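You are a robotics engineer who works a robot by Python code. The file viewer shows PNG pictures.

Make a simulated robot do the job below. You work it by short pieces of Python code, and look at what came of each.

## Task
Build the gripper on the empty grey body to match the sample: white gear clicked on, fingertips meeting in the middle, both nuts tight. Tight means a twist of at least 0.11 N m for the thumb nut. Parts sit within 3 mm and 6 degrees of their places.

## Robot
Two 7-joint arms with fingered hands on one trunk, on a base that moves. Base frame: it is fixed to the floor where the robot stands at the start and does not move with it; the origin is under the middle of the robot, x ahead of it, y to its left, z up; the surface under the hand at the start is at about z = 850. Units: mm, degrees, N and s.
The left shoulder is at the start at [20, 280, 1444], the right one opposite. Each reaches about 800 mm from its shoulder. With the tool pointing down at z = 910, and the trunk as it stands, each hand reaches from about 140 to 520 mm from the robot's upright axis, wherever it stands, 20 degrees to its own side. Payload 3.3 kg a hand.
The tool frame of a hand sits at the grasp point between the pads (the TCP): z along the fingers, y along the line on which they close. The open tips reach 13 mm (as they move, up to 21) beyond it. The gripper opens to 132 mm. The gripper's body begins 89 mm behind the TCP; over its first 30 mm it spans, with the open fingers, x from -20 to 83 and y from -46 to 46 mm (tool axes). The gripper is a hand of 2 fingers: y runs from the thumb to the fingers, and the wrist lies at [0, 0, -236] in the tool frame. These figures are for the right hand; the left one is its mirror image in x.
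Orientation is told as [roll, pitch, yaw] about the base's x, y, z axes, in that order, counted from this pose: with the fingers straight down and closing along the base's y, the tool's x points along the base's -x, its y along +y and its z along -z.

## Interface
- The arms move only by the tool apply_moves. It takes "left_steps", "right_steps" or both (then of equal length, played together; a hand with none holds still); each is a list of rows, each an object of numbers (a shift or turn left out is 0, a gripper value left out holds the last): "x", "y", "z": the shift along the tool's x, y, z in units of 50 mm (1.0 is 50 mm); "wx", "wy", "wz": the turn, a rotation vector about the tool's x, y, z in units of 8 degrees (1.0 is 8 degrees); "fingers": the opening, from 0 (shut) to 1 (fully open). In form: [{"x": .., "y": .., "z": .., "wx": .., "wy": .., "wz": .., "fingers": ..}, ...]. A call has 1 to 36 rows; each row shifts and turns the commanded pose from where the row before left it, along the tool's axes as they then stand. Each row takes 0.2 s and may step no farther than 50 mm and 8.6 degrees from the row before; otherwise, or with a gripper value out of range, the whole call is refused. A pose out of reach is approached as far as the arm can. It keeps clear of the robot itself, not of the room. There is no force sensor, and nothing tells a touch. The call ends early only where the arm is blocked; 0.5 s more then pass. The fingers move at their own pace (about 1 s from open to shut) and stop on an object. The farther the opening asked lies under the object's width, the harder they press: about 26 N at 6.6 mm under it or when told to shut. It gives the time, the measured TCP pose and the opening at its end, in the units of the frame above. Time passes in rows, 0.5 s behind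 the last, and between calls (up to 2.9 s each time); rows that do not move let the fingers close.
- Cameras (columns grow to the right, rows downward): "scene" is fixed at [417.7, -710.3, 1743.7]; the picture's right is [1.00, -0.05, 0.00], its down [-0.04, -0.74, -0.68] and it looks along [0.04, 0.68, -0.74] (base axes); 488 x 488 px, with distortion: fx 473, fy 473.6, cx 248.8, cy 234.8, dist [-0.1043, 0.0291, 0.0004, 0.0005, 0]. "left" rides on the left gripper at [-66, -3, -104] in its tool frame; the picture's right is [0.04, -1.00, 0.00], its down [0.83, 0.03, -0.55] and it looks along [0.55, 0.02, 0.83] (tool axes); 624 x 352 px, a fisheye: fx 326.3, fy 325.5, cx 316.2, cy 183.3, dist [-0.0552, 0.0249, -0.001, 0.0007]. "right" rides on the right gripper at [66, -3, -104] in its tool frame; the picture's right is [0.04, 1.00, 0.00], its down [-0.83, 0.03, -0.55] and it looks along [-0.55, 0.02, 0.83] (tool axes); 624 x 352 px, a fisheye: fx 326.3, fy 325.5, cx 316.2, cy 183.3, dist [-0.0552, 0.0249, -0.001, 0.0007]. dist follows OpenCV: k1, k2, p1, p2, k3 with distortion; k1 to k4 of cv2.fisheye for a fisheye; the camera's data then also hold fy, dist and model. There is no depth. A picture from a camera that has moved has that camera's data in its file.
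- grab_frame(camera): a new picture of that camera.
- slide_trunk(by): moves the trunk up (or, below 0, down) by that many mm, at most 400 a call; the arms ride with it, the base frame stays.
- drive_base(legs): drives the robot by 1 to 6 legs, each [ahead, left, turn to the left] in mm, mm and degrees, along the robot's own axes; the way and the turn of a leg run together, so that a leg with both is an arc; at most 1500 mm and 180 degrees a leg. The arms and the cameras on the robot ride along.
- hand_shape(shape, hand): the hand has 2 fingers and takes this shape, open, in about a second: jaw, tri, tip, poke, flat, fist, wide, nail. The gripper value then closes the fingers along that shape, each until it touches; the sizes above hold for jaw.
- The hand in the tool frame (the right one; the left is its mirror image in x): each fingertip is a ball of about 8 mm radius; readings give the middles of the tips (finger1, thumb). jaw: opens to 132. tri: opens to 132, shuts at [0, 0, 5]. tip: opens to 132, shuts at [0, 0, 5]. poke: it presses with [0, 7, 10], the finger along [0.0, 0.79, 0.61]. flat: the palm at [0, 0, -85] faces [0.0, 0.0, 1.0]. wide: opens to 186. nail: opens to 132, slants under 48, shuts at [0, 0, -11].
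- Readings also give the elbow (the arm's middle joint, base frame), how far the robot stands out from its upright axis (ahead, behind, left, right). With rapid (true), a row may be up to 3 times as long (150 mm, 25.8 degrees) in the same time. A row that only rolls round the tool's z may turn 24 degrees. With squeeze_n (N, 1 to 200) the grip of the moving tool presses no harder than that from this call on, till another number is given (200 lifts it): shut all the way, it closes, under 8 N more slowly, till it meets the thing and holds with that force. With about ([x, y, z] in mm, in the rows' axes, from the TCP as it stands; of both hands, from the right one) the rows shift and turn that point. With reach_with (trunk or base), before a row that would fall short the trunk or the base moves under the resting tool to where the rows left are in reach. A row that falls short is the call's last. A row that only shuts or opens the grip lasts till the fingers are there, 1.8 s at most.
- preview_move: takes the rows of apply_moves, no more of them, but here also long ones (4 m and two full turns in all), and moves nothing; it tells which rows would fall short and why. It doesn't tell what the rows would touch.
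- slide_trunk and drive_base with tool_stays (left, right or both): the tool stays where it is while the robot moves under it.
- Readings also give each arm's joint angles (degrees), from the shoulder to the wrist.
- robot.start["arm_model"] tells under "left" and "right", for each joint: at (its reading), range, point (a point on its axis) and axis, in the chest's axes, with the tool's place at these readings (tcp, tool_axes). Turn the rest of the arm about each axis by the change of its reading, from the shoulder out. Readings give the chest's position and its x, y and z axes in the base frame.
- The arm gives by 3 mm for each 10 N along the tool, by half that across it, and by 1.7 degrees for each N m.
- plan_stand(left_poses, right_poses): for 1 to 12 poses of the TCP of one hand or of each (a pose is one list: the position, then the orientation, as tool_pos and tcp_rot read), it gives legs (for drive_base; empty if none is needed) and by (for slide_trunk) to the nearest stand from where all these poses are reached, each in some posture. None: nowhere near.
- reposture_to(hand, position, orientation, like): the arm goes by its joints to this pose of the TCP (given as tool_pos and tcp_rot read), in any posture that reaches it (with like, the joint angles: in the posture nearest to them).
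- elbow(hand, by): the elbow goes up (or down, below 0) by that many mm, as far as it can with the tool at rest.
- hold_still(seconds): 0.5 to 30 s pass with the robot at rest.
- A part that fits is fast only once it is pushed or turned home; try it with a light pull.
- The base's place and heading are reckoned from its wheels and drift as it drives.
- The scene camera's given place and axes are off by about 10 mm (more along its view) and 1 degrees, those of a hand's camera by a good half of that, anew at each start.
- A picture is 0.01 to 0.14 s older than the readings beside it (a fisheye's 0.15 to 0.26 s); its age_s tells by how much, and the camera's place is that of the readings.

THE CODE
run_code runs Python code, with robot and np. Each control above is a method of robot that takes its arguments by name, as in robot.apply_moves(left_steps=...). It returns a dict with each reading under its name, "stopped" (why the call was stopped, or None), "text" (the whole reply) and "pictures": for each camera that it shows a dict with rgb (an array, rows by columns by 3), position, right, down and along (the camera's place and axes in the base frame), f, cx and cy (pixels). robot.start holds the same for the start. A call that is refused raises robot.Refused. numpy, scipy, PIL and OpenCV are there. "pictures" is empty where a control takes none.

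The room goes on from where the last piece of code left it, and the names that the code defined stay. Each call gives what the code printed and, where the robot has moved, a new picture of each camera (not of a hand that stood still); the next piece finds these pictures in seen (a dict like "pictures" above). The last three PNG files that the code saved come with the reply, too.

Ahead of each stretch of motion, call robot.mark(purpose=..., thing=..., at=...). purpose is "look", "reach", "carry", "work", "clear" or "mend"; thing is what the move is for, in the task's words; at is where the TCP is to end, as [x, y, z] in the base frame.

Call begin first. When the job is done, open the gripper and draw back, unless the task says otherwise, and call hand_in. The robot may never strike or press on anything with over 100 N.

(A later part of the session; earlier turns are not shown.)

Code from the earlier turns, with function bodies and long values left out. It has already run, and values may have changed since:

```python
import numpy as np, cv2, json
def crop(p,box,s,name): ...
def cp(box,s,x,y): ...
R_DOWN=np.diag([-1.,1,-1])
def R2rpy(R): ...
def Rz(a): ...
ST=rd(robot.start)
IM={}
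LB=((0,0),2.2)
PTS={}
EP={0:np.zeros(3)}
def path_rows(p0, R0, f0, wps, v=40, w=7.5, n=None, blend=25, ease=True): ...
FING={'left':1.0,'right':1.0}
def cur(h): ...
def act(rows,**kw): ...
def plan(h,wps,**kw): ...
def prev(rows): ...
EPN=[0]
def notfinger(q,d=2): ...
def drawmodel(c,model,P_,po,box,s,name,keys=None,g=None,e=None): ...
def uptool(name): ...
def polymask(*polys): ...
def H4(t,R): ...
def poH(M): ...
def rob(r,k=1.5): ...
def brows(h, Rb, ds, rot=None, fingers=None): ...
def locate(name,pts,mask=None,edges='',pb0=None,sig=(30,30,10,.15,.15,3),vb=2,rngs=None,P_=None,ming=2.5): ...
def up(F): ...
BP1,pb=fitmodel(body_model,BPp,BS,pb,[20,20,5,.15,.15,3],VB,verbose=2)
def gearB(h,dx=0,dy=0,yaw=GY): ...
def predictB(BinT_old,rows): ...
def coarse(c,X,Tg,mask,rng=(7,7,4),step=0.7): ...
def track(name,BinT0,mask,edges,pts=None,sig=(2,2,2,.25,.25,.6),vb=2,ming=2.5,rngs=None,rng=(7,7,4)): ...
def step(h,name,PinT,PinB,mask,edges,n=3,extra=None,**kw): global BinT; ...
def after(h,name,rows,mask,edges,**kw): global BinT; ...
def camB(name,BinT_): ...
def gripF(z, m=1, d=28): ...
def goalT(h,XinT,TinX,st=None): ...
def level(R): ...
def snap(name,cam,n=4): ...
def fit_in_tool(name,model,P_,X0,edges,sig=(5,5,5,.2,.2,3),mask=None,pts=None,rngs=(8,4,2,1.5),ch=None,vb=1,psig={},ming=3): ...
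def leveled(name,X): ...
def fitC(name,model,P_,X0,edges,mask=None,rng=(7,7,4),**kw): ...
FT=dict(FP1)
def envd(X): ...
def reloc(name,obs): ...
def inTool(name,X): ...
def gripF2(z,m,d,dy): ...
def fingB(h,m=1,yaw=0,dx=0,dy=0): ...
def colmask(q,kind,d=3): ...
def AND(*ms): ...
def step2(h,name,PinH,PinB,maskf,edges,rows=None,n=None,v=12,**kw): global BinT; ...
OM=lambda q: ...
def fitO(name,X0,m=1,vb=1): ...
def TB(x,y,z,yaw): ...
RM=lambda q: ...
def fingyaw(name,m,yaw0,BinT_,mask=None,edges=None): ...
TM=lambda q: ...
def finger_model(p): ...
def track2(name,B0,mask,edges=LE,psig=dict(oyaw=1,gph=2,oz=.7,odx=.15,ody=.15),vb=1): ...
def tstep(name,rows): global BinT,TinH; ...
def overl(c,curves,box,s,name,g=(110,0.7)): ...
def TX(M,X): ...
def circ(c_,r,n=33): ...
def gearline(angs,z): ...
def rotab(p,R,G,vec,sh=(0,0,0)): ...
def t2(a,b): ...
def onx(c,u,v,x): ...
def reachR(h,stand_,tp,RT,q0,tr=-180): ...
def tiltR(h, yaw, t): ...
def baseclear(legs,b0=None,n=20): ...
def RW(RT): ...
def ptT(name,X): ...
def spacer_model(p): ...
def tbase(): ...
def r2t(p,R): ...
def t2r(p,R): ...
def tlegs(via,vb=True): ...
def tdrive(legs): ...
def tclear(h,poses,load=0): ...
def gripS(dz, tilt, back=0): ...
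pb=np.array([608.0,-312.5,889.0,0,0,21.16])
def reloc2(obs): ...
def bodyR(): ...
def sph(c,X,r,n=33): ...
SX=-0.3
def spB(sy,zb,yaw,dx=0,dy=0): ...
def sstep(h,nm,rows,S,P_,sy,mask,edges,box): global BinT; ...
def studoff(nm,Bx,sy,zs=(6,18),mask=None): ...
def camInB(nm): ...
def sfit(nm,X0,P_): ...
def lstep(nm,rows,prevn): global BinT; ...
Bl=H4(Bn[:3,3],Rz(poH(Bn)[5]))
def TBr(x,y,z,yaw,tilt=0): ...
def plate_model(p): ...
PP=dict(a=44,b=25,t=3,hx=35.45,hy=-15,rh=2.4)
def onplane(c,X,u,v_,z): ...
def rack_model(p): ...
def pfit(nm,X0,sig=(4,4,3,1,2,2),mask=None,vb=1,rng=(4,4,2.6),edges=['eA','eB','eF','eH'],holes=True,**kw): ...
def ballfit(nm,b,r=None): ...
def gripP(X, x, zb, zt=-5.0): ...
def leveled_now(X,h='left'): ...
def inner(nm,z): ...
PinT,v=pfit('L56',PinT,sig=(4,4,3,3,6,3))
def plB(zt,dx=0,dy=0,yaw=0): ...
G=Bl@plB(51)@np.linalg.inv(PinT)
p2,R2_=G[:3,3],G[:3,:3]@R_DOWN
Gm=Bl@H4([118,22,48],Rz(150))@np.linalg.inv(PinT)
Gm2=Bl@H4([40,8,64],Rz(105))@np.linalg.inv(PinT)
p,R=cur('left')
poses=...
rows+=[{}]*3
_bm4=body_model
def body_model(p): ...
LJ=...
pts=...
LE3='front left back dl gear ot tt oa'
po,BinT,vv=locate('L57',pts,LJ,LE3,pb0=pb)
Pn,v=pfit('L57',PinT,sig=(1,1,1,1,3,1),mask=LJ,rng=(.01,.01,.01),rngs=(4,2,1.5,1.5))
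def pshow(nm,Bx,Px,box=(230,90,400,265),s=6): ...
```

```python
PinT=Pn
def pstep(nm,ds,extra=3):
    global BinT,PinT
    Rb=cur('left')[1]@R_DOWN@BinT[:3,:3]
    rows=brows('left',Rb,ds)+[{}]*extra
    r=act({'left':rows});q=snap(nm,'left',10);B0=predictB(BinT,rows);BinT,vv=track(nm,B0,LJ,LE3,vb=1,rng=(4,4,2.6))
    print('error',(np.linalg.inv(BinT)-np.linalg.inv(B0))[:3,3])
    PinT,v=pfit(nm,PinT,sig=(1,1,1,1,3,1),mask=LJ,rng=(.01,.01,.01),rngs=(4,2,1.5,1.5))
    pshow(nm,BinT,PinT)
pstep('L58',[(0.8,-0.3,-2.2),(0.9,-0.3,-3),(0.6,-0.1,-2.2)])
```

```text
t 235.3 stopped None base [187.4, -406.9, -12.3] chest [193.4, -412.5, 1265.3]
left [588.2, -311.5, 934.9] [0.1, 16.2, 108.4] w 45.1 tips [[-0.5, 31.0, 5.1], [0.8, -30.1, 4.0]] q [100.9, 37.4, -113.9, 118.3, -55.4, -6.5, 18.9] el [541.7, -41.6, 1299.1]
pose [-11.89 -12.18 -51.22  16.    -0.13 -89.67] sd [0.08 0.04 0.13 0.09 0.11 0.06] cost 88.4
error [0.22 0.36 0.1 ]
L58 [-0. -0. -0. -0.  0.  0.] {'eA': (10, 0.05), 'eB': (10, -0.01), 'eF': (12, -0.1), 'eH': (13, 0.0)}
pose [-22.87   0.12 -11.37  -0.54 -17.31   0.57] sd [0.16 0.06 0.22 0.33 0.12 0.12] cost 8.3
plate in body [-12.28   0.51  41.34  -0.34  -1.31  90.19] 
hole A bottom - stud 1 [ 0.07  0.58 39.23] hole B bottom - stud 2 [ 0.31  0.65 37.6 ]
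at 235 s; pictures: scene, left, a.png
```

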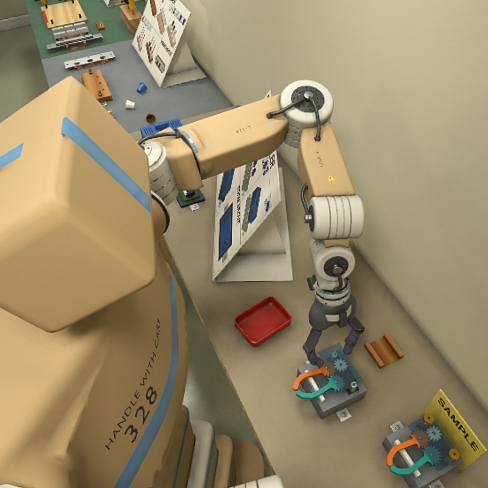

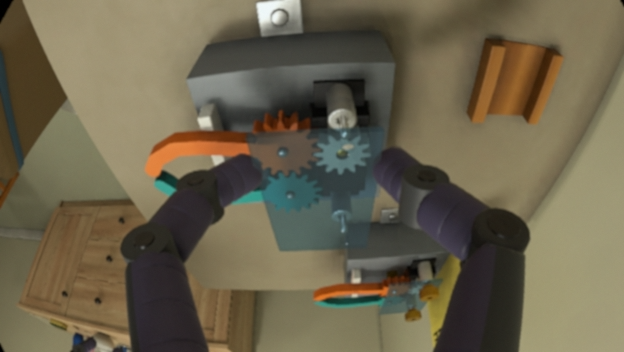

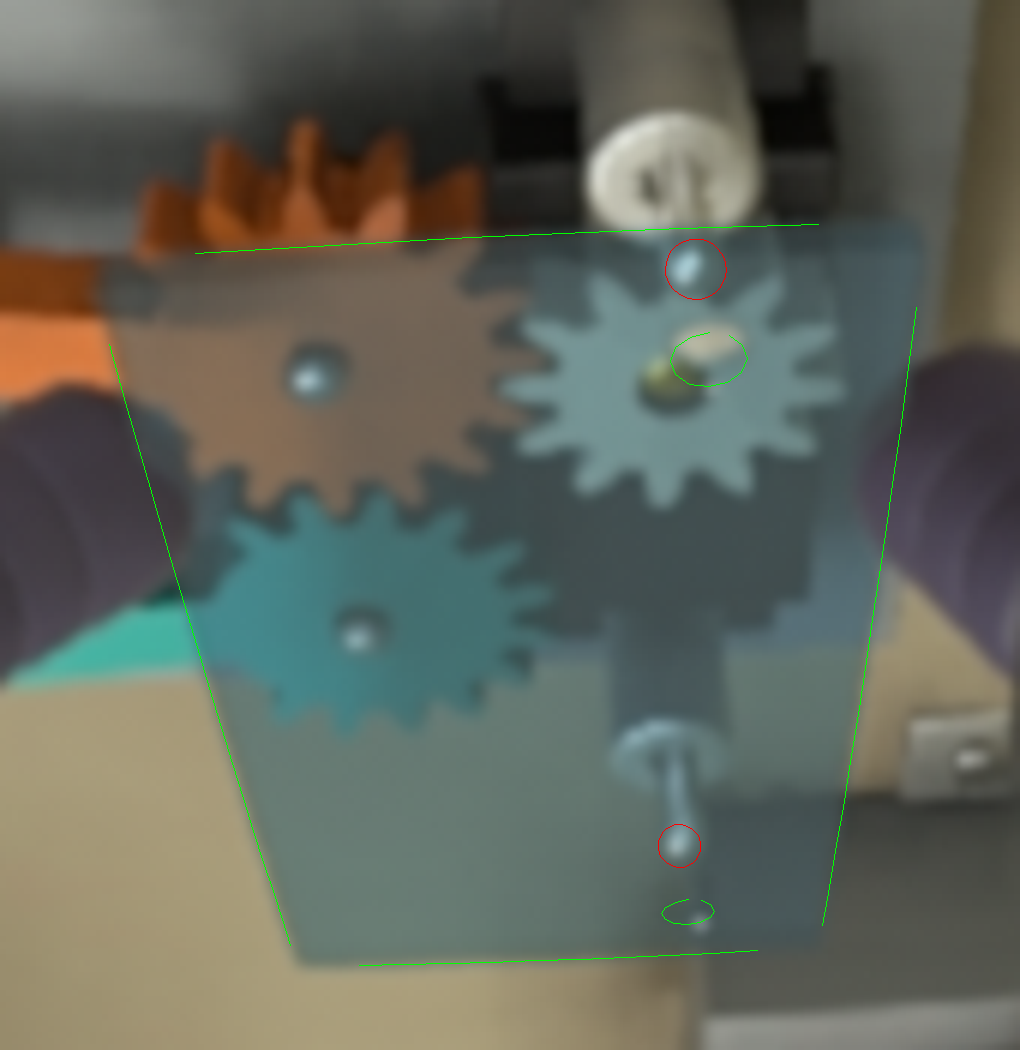

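```python
import inspect
print(PP,BP1,SX)
pshow('L58',BinT,PinT)
crop_=IM['L58']['rgb']
from PIL import Image
Image.fromarray(np.clip(crop_,0,255).astype(np.uint8)).resize((1248,704),Image.LANCZOS).save('b.png')
```

```text
{'a': 43.83, 'b': 24.9, 't': 3, 'hx': 35.45, 'hy': -12.15, 'rh': 2.4} {'xf': np.float64(-72.92436664990613), 'xb': np.float64(25.707447989396265), 'w': np.float64(49.67668325378102), 'H': np.float64(39.16512700788581), 'px': np.float64(14.358793757345437), 'py': np.float64(28.353094790946336), 'sy': np.float64(35.47247536774884), 'hs': 34.2, 'rs': 2, 'bx': np.float64(-28.20408750339453), 'by': np.float64(16.11314353468466), 'rb': np.float64(5.542052616349699), 'hb': np.float64(11.365579576892843), 'rp': 2.3, 'hp': np.float64(21.69907222562087), 'r0': np.float64(-67.95298369043041), 'r1': np.float64(-61.196464086526035), 'rw': np.float64(33.82443899534051), 'rh': np.float64(11.813353401925058), 'shx': 0.0, 'shy': np.float64(11.763342623009759), 'shz': np.float64(17.7584453737881), 'vy': np.float64(-0.18788879850385654), 'vx': np.float64(-0.2911304134247035), 'vyy': np.float64(0.33122929732114015), 'a': np.float64(27.51528598816313), 'b': np.float64(13.68203453208539), 'ta': np.float64(41.61386982063801), 'tb': np.float64(11.907490003541843), 'vt': np.float64(10.463951756458822), 'tt': np.float64(2.97667024931256), 'gx': np.float64(-0.4383896597299219), 'gy': np.float64(11.711711799237177), 'gz': np.float64(20.179874838819874), 'gph': -4.9, 'oyaw': -2.2, 'odx': 0.0, 'ody': 0.0, 'oz': 20.2, 'tyaw': -0.35} -0.3
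plate in body [-12.28   0.51  41.34  -0.34  -1.31  90.19] 
hole A bottom - stud 1 [ 0.07  0.58 39.23] hole B bottom - stud 2 [ 0.31  0.65 37.6 ]
at 235 s; pictures: a.png, b.png
```

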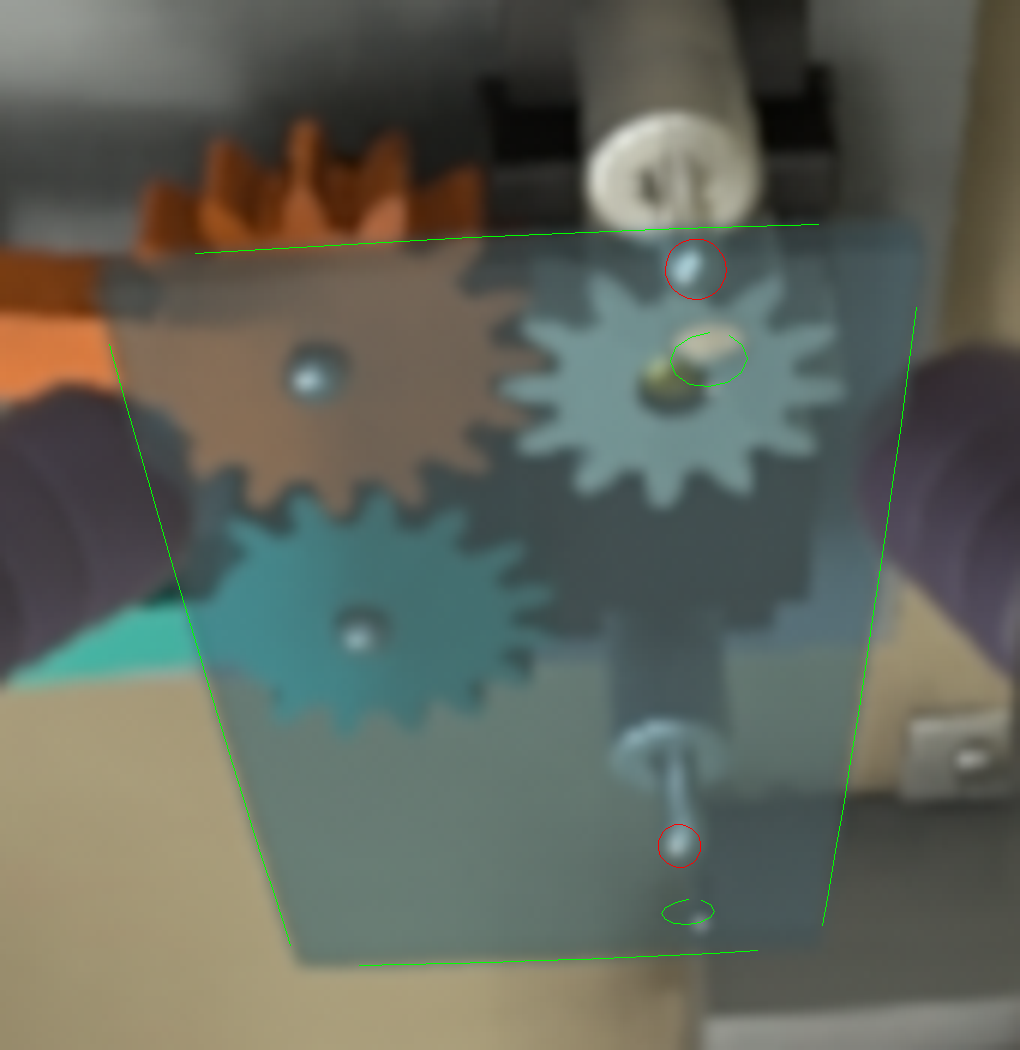

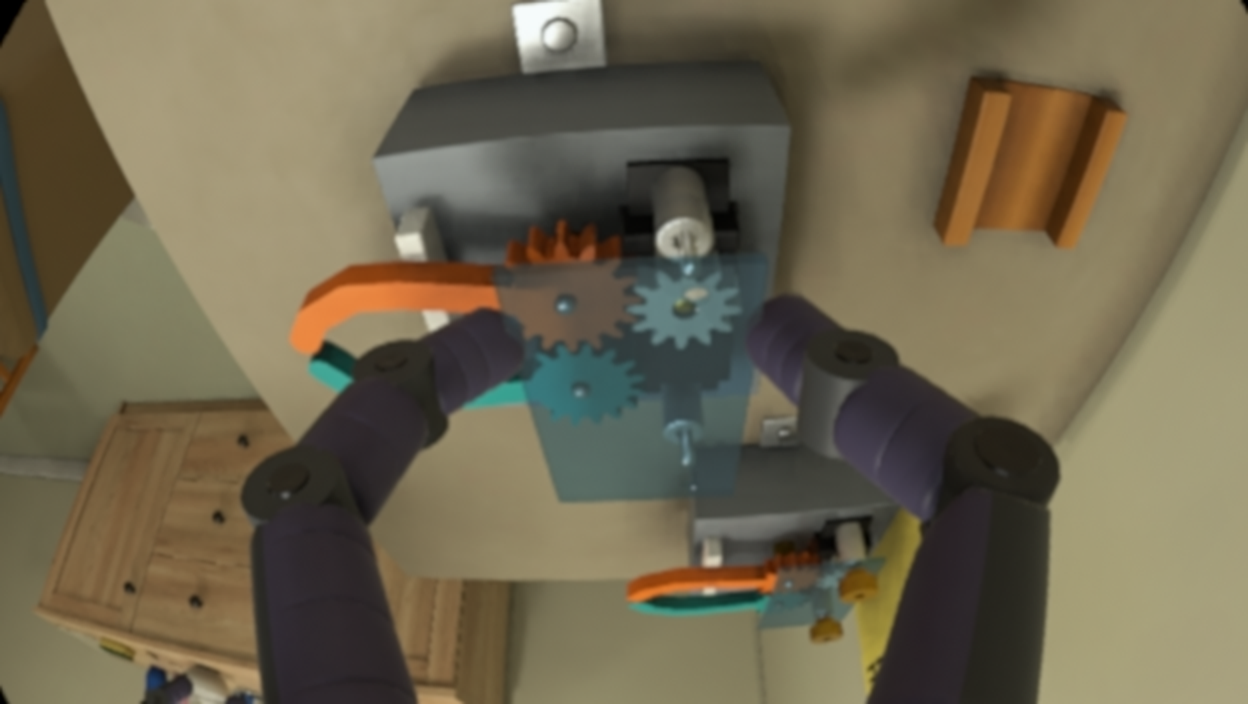

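```python
pstep('L59',[(-0.15,-0.55,-1.2),(0,0,-1.2)],extra=3)
```

```text
t 236.4 stopped None base [187.4, -406.9, -12.3] chest [193.4, -412.5, 1265.3]
left [587.7, -312.0, 933.2] [0.1, 16.2, 108.4] w 45.1 tips [[-0.5, 31.0, 5.1], [0.8, -30.1, 4.0]] q [100.6, 37.2, -113.9, 118.0, -55.2, -6.7, 18.9] el [543.3, -44.1, 1297.2]
pose [-11.25 -12.2  -49.52  16.     0.03 -89.67] sd [0.08 0.05 0.13 0.08 0.11 0.06] cost 89.1
error [-0.01 -0.54  0.91]
L59 [ 0. -0.  0. -0.  0.  0.] {'eA': (8, 0.02), 'eB': (10, -0.09), 'eF': (12, -0.1), 'eH': (13, 0.1)}
pose [-22.9    0.13 -11.42  -0.5  -17.3    0.52] sd [0.16 0.06 0.22 0.34 0.12 0.12] cost 7.7
plate in body [-12.42  -0.62  39.81  -0.47  -1.3   90.19] 
hole A bottom - stud 1 [-0.06 -0.55 37.72] hole B bottom - stud 2 [ 0.18 -0.48 36.11]
at 236 s; pictures: scene, a.png
```

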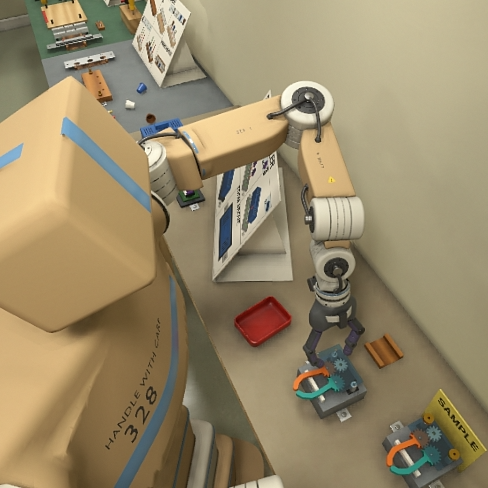

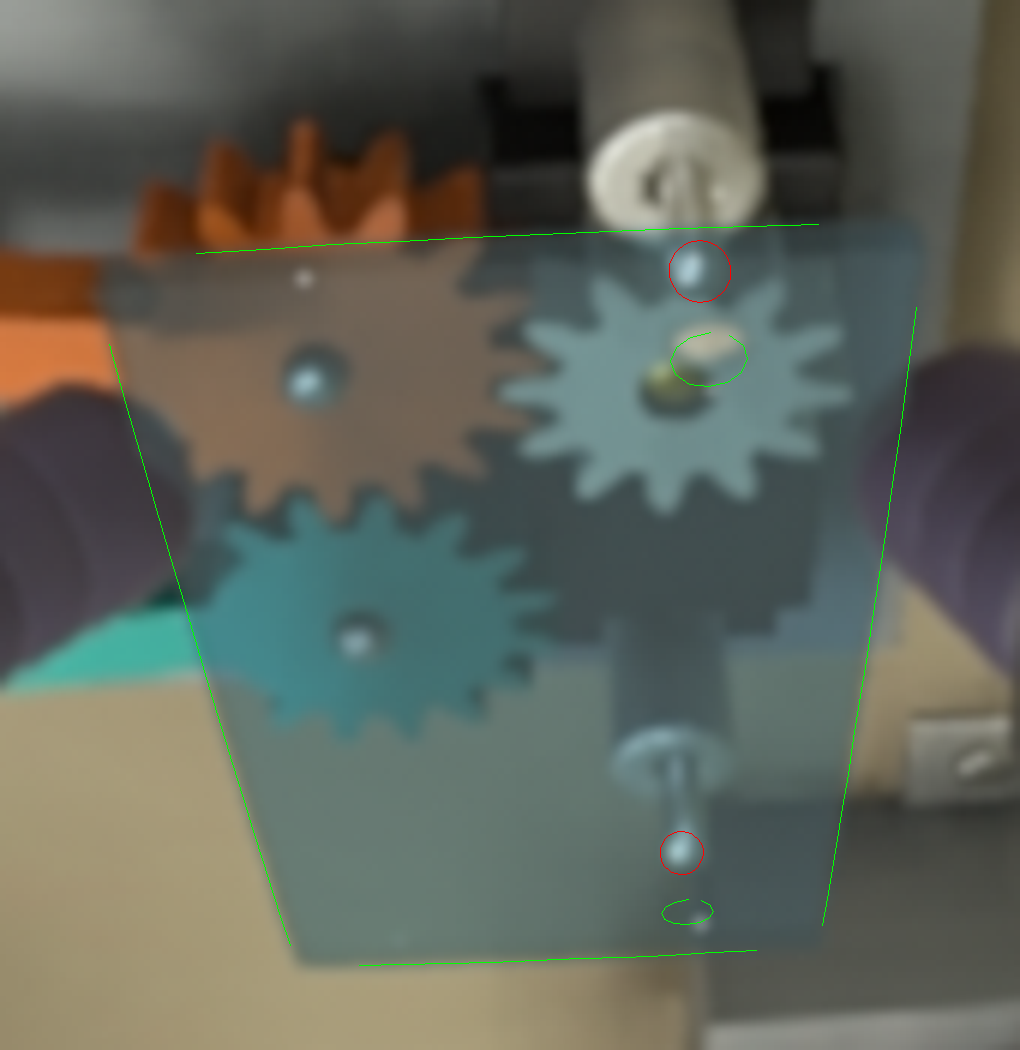

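```python
pstep('L60',[(-0.05,0.3,-1.0),(0,0,-1.0),(0,0,-0.8)],extra=3)
```

```text
t 237.7 stopped None base [187.4, -406.9, -12.3] chest [193.4, -412.5, 1265.3]
left [587.5, -310.3, 933.1] [0.1, 16.2, 108.4] w 45.1 tips [[-0.5, 31.0, 5.1], [0.8, -30.1, 4.0]] q [100.4, 37.4, -114.0, 117.9, -55.1, -6.8, 18.5] el [544.0, -41.4, 1297.1]
pose [-12.65 -11.48 -48.54  16.11  -0.   -89.67] sd [0.08 0.05 0.13 0.08 0.11 0.06] cost 97.4
error [0.8  0.85 1.43]
L60 [-0. -0. -0.  0.  0.  0.] {'eA': (9, 0.05), 'eB': (10, -0.09), 'eF': (12, -0.16), 'eH': (13, 0.09)}
pose [-22.77   0.16 -11.27  -0.71 -17.31   0.56] sd [0.16 0.06 0.22 0.31 0.12 0.12] cost 8.8
plate in body [-11.7    0.69  38.61  -0.64  -1.19  90.22] 
hole A bottom - stud 1 [ 0.65  0.76 36.48] hole B bottom - stud 2 [ 0.93  0.82 35.  ]
at 238 s; pictures: scene, a.png
```

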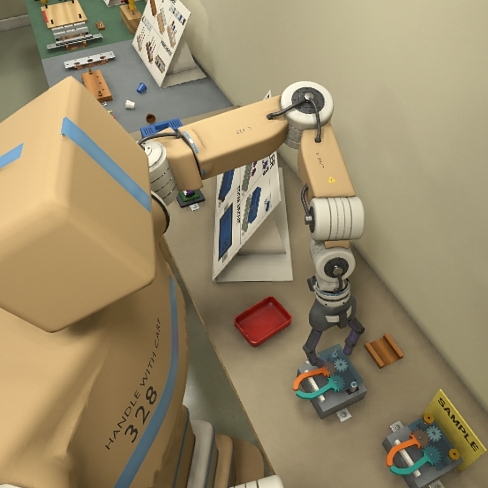

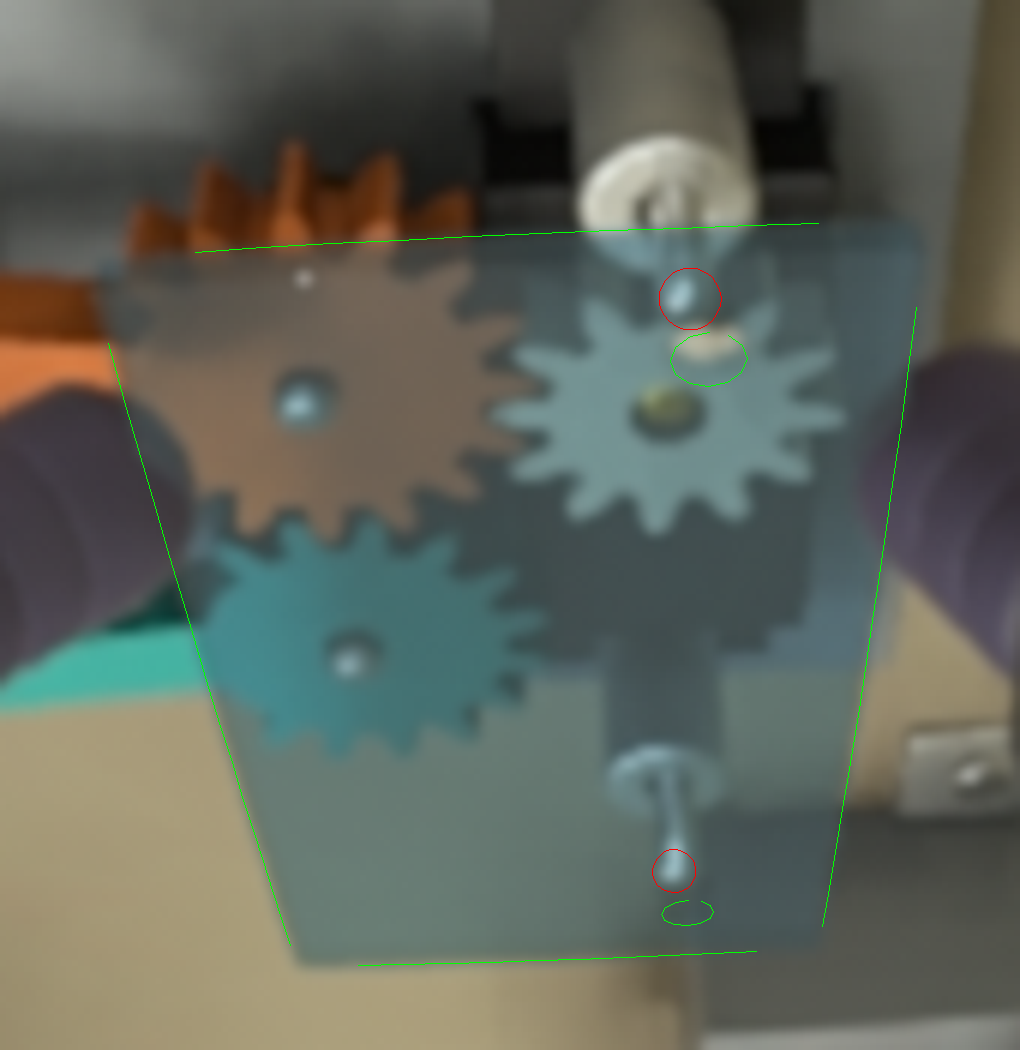

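```python
pstep('L61',[(-0.65,-0.6,-0.3),(0,0,-0.9),(0,0,-0.8)],extra=3)
```

```text
t 239.0 stopped None base [187.4, -406.9, -12.3] chest [193.4, -412.5, 1265.3]
left [588.4, -311.0, 931.2] [0.1, 16.2, 108.4] w 45.1 tips [[-0.5, 31.0, 5.1], [0.8, -30.1, 4.0]] q [100.1, 37.2, -114.0, 117.8, -55.0, -7.0, 18.5] el [543.5, -42.4, 1297.7]
pose [-12.38 -12.05 -46.64  16.03  -0.17 -89.63] sd [0.08 0.04 0.13 0.08 0.11 0.06] cost 87.7
error [ 0.22 -0.23  0.31]
L61 [ 0. -0.  0. -0.  0.  0.] {'eA': (9, 0.04), 'eB': (10, -0.05), 'eF': (11, -0.21), 'eH': (13, 0.01)}
pose [-22.85   0.19 -11.4   -0.68 -17.33   0.63] sd [0.16 0.06 0.23 0.31 0.13 0.12] cost 6.8
plate in body [-12.21  -0.25  36.77  -0.45  -1.3   90.2 ] 
hole A bottom - stud 1 [ 0.14 -0.17 34.67] hole B bottom - stud 2 [ 0.38 -0.11 33.07]
at 239 s; pictures: scene, a.png
```

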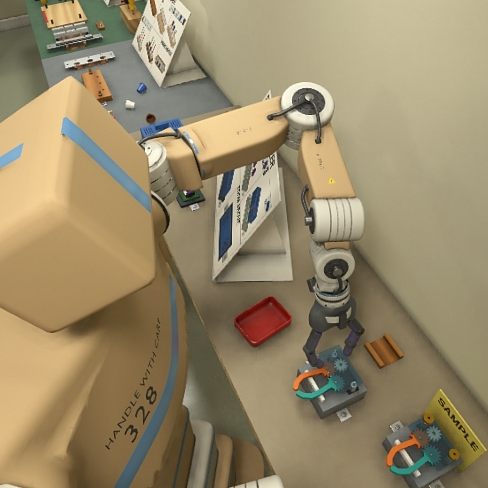

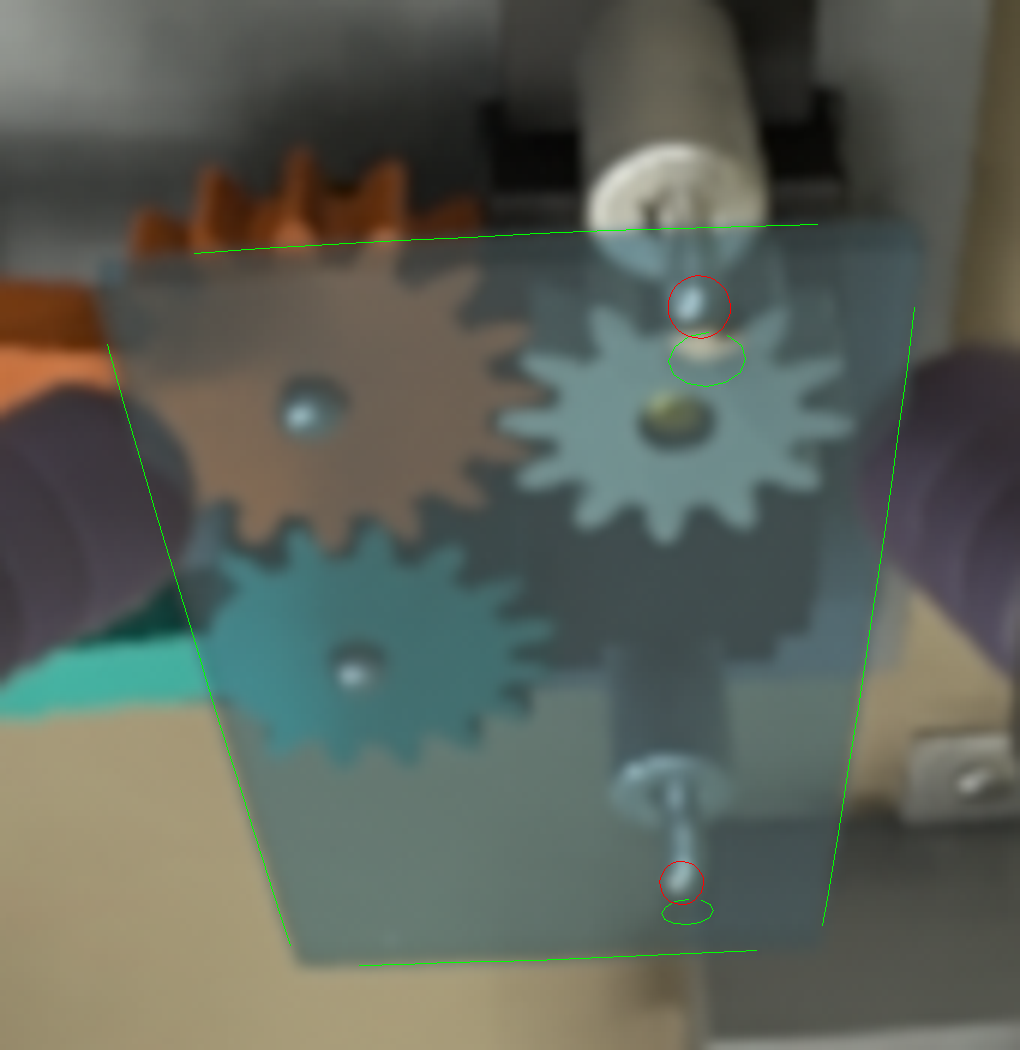

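```python
pstep('L62',[(-0.1,0.0,-0.8),(0,0,-0.8),(0,0,-0.8)],extra=3)
```

```text
t 240.3 stopped None base [187.4, -406.9, -12.3] chest [193.4, -412.5, 1265.3]
left [589.9, -312.6, 926.8] [0.1, 16.2, 108.4] w 45.1 tips [[-0.5, 31.0, 5.1], [0.8, -30.1, 4.0]] q [99.6, 37.0, -114.1, 117.3, -54.7, -7.4, 18.1] el [541.3, -42.9, 1291.2]
pose [-12.51 -11.69 -43.2   16.22  -0.18 -89.54] sd [0.08 0.05 0.12 0.08 0.11 0.06] cost 84.9
error [ 0.48 -0.68 -1.02]
L62 [ 0.  0.  0.  0.  0. -0.] {'eA': (10, 0.04), 'eB': (10, -0.0), 'eF': (10, -0.06), 'eH': (13, 0.09)}
pose [-22.91   0.18 -11.62  -0.78 -17.66   0.72] sd [0.16 0.07 0.23 0.32 0.13 0.12] cost 5.4
plate in body [-11.85  -1.06  33.23  -0.53  -1.44  90.19] 
hole A bottom - stud 1 [ 0.51 -0.98 31.24] hole B bottom - stud 2 [ 0.75 -0.92 29.46]
at 240 s; pictures: scene, left, a.png
```

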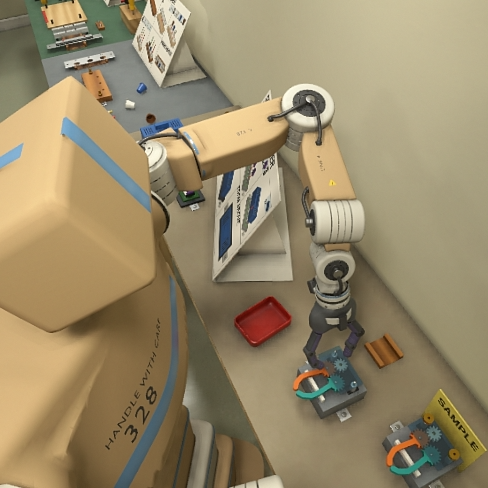

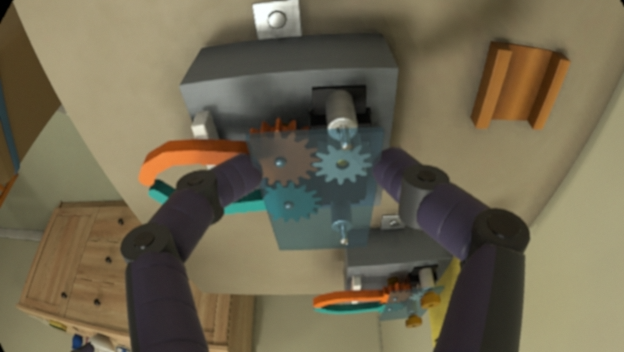

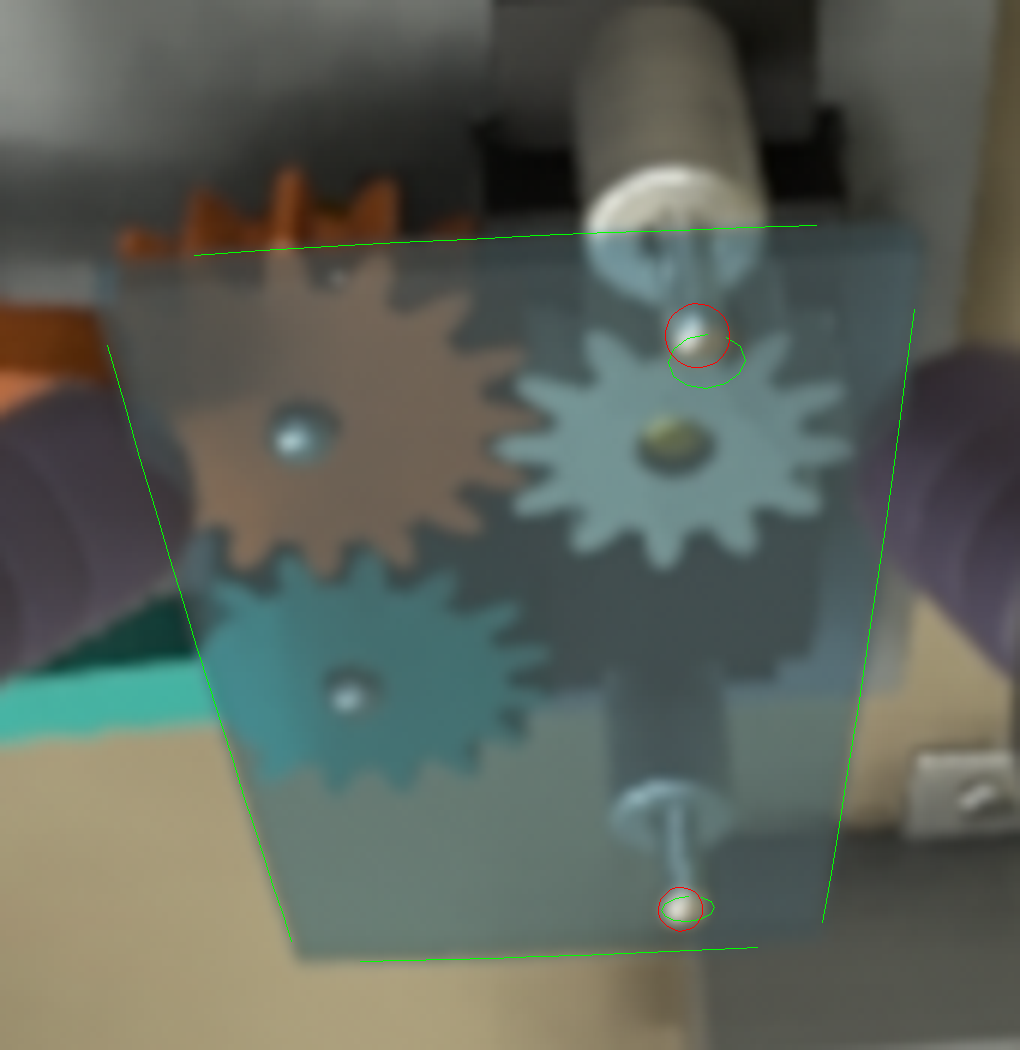

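```python
Ti=np.linalg.inv(BinT)
for t in ST['left_fingertips']:
    print(TX(Ti,t),TX(Ti,np.array(t)+[0,0,10.6]))
print(FING)
```

```text
[-42.44  25.39  43.06] [-42.4   28.35  53.23]
[18.67 25.81 41.59] [18.7  28.77 51.77]
{'left': 0.0, 'right': 0.17}
at 240 s; pictures: none, as the robot has not moved
```

```python
for t in ST['left_fingertips']:
    print(TX(Ti,R_DOWN@np.array(t)),TX(Ti,R_DOWN@(np.array(t)+[0,0,10.6])))
print(R_DOWN)
```

```text
[-42.46  23.5   32.98] [-42.49  20.54  22.81]
[18.63 22.04 34.35] [18.6  19.08 24.18]
[[-1.  0.  0.]
 [ 0.  1.  0.]
 [ 0.  0. -1.]]
at 240 s; pictures: none, as the robot has not moved
```

```python
Rb=cur('left')[1]@R_DOWN@BinT[:3,:3]
rows=brows('left',Rb,[(-0.2,0.4,-0.6),(0,0,-0.5)])+[{}]
r=act({'left':rows});B0=predictB(BinT,rows)
p,R=cur('left')
robot.mark(purpose='clear',thing='clear plate',at=[float(x) for x in p+[0,0,30]])
r=act({'left':[{'fingers':0.40},{'fingers':0.45},{},{},{}]},squeeze_n=6)
q=snap('L63','left',10);BinT,vv=track('L63',B0,LJ,LE3,vb=1,rng=(4,4,2.6))
c=uptool('L63');C,cu=plate_model(PP)
Px=BinT@plB(26.5)
overl(c,[(TX(Px,cu[k][0]),'lime') for k in cu]+[(sph(c,TX(BinT,[SX,sy*BP1['sy'],33]),2),'red') for sy in(1,-1)],(230,90,400,265),6,'a.png',g=(240,.9))
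```

```text
t 241.1 stopped None base [187.4, -406.9, -12.3] chest [193.4, -412.5, 1265.3]
left [588.1, -311.1, 925.1] [0.1, 16.2, 108.4] w 45.1 tips [[-0.5, 31.0, 5.1], [0.8, -30.1, 4.0]] q [99.3, 37.0, -114.2, 117.3, -54.5, -7.7, 18.0] el [542.4, -44.1, 1293.1]
t 242.9 stopped None base [187.4, -406.9, -12.3] chest [193.4, -412.5, 1265.3]
left [588.1, -311.1, 925.2] [0.1, 16.2, 108.4] w 58.8 tips [[-0.3, 37.3, 4.7], [-1.2, -38.8, 4.0]] q [99.3, 37.0, -114.2, 117.3, -54.5, -7.7, 18.0] el [542.4, -44.1, 1293.1]
pose [-13.49 -12.08 -41.38  16.12  -0.05 -89.63] sd [0.08 0.04 0.12 0.08 0.1  0.05] cost 92.0
at 243 s; pictures: scene, left, a.png
```

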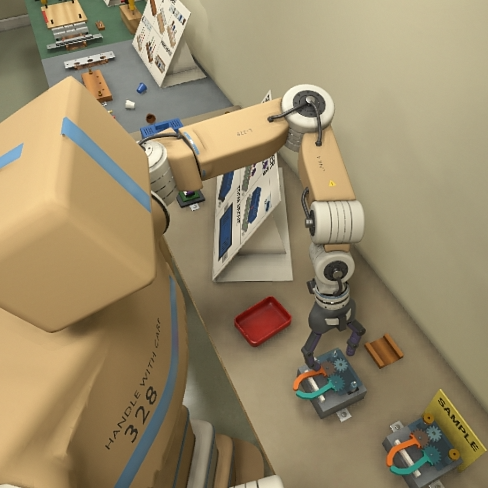

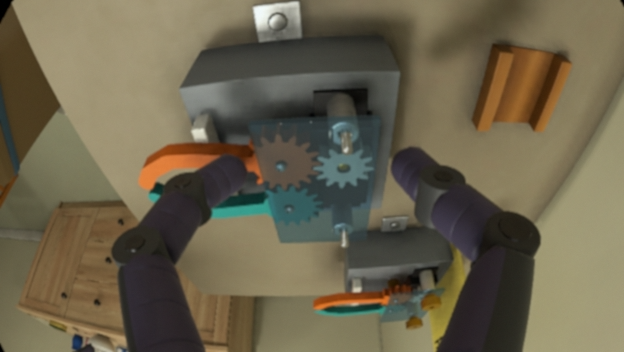

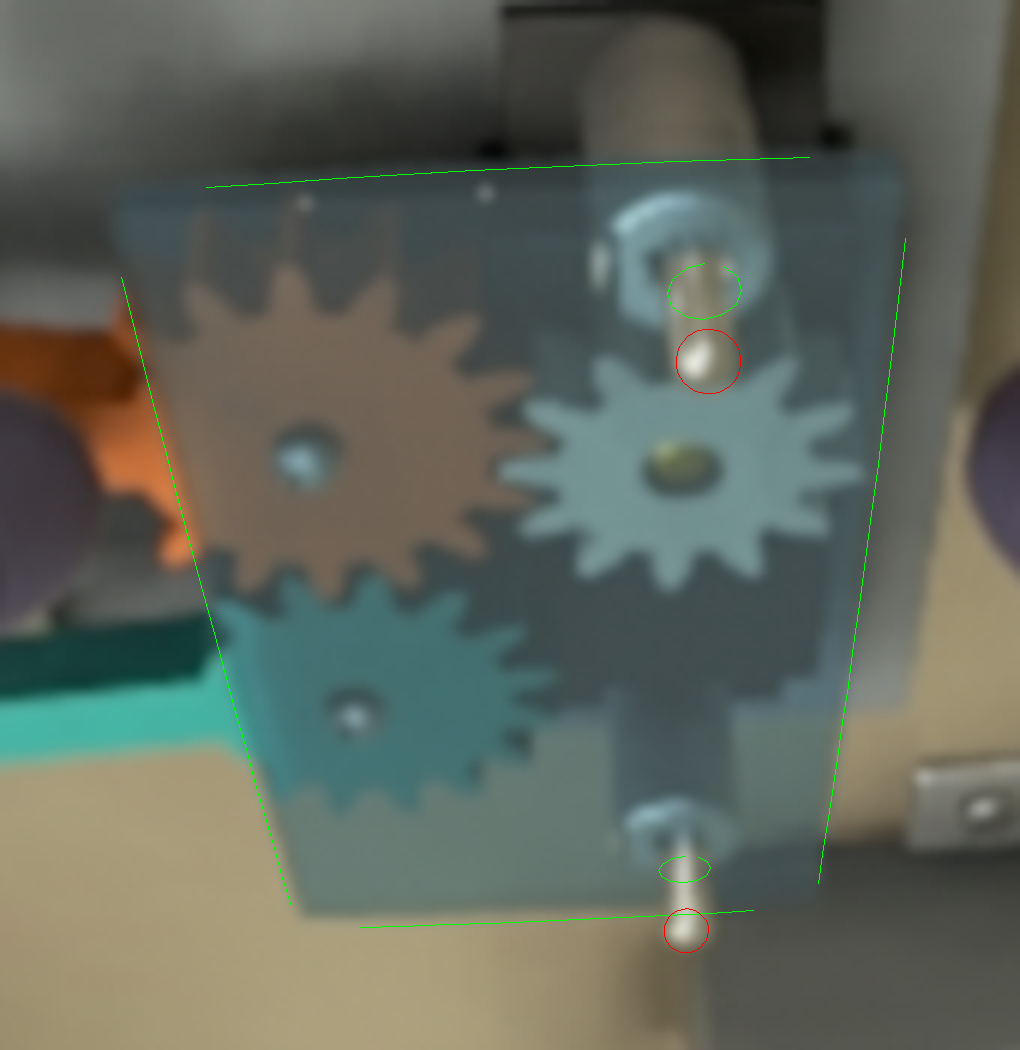

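```python
Px,v=pfit('L63',BinT@plB(26.5),sig=(2,2,2,3,3,2),mask=notfinger(IM['L63']),rng=(.01,.01,.01),rngs=(4,2,1.5,1.5))
pshow('L63',BinT,Px)
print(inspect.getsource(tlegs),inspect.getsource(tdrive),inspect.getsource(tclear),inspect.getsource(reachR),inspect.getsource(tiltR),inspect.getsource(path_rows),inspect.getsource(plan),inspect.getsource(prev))
print(PTS)
```

```text
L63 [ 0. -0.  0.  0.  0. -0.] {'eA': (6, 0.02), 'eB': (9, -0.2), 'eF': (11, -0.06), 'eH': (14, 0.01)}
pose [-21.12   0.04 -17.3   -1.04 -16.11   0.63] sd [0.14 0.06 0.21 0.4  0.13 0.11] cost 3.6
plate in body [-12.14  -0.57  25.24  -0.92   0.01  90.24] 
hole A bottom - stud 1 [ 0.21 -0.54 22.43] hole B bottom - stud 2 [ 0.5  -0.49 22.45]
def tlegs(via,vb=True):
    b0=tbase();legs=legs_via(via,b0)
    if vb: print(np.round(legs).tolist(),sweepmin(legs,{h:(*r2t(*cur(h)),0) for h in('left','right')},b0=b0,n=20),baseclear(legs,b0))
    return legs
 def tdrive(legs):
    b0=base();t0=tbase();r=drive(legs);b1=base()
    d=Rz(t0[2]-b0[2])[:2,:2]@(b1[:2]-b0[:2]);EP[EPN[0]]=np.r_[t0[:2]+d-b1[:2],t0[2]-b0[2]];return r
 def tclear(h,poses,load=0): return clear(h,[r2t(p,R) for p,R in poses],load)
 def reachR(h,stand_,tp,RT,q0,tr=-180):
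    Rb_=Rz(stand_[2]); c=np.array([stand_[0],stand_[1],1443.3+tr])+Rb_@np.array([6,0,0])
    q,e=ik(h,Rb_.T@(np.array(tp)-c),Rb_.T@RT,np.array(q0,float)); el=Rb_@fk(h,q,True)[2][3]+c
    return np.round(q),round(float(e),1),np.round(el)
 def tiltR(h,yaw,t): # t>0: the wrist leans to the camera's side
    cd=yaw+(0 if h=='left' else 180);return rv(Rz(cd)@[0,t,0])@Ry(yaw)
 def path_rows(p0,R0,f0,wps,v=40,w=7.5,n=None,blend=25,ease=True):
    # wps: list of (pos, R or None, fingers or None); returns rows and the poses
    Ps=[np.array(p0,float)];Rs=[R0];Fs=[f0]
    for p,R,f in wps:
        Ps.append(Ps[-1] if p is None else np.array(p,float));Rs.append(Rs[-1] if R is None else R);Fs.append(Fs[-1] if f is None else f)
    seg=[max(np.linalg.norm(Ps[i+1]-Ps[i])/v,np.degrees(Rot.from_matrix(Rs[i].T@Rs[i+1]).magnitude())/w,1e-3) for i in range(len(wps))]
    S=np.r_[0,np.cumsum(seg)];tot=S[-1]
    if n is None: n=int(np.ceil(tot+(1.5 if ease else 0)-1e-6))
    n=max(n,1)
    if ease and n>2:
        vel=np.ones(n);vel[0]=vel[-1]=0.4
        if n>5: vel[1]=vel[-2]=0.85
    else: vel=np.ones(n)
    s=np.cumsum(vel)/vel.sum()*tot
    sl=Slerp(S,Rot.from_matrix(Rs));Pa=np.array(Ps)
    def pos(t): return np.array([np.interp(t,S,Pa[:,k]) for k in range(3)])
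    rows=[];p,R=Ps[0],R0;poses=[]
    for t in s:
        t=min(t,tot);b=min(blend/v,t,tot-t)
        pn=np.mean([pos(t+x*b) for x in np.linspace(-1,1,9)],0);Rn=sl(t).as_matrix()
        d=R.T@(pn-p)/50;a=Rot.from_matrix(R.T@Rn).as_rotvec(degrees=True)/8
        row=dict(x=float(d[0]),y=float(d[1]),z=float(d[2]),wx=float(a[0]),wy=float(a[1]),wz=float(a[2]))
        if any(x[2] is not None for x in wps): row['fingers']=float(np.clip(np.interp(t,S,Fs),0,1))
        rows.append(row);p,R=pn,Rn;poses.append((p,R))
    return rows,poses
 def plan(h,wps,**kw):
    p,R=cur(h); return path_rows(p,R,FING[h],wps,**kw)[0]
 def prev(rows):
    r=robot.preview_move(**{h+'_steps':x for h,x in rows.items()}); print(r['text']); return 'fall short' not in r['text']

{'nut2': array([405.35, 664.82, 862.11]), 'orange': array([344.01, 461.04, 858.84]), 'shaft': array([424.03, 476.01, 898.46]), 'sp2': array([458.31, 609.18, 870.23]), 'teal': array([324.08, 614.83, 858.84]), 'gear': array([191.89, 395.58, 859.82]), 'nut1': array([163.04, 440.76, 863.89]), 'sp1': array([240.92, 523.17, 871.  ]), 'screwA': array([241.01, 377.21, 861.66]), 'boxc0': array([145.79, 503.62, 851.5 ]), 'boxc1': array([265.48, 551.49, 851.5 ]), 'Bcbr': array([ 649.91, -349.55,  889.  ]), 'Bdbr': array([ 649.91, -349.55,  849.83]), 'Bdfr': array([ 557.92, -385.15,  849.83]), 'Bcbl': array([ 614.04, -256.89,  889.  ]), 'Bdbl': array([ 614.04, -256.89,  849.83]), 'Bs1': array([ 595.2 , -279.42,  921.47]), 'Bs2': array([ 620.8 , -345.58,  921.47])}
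at 243 s; pictures: a.png
```

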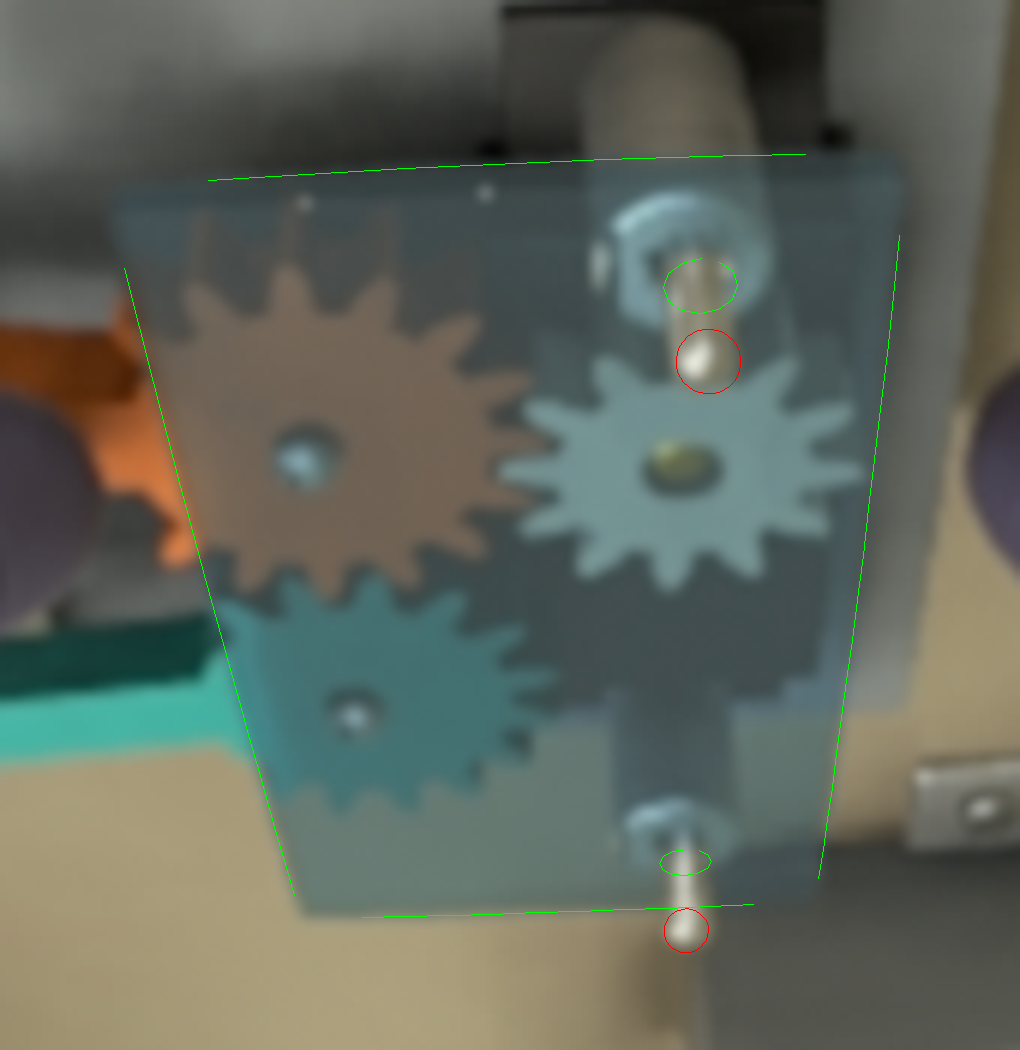

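```python
print(tbase(),EP,EPN)
```

```text
[ 191.61 -407.19   -9.6 ] {0: array([0., 0., 0.]), 1: array([1.56, 3.54, 0.53]), 2: array([0., 0., 0.]), 3: array([0., 0., 0.]), 4: array([0., 0., 0.]), 5: array([-1.04, -1.47,  0.99]), 6: array([0., 0., 0.]), 7: array([0., 0., 0.]), 8: array([-8.88, -2.5 ,  2.19]), 9: array([-10.78,  -3.73,   1.85]), 10: array([ 4.59, -0.53,  2.7 ]), 11: array([ 4.21, -0.29,  2.7 ])} [11]
at 243 s; pictures: none, as the robot has not moved
```

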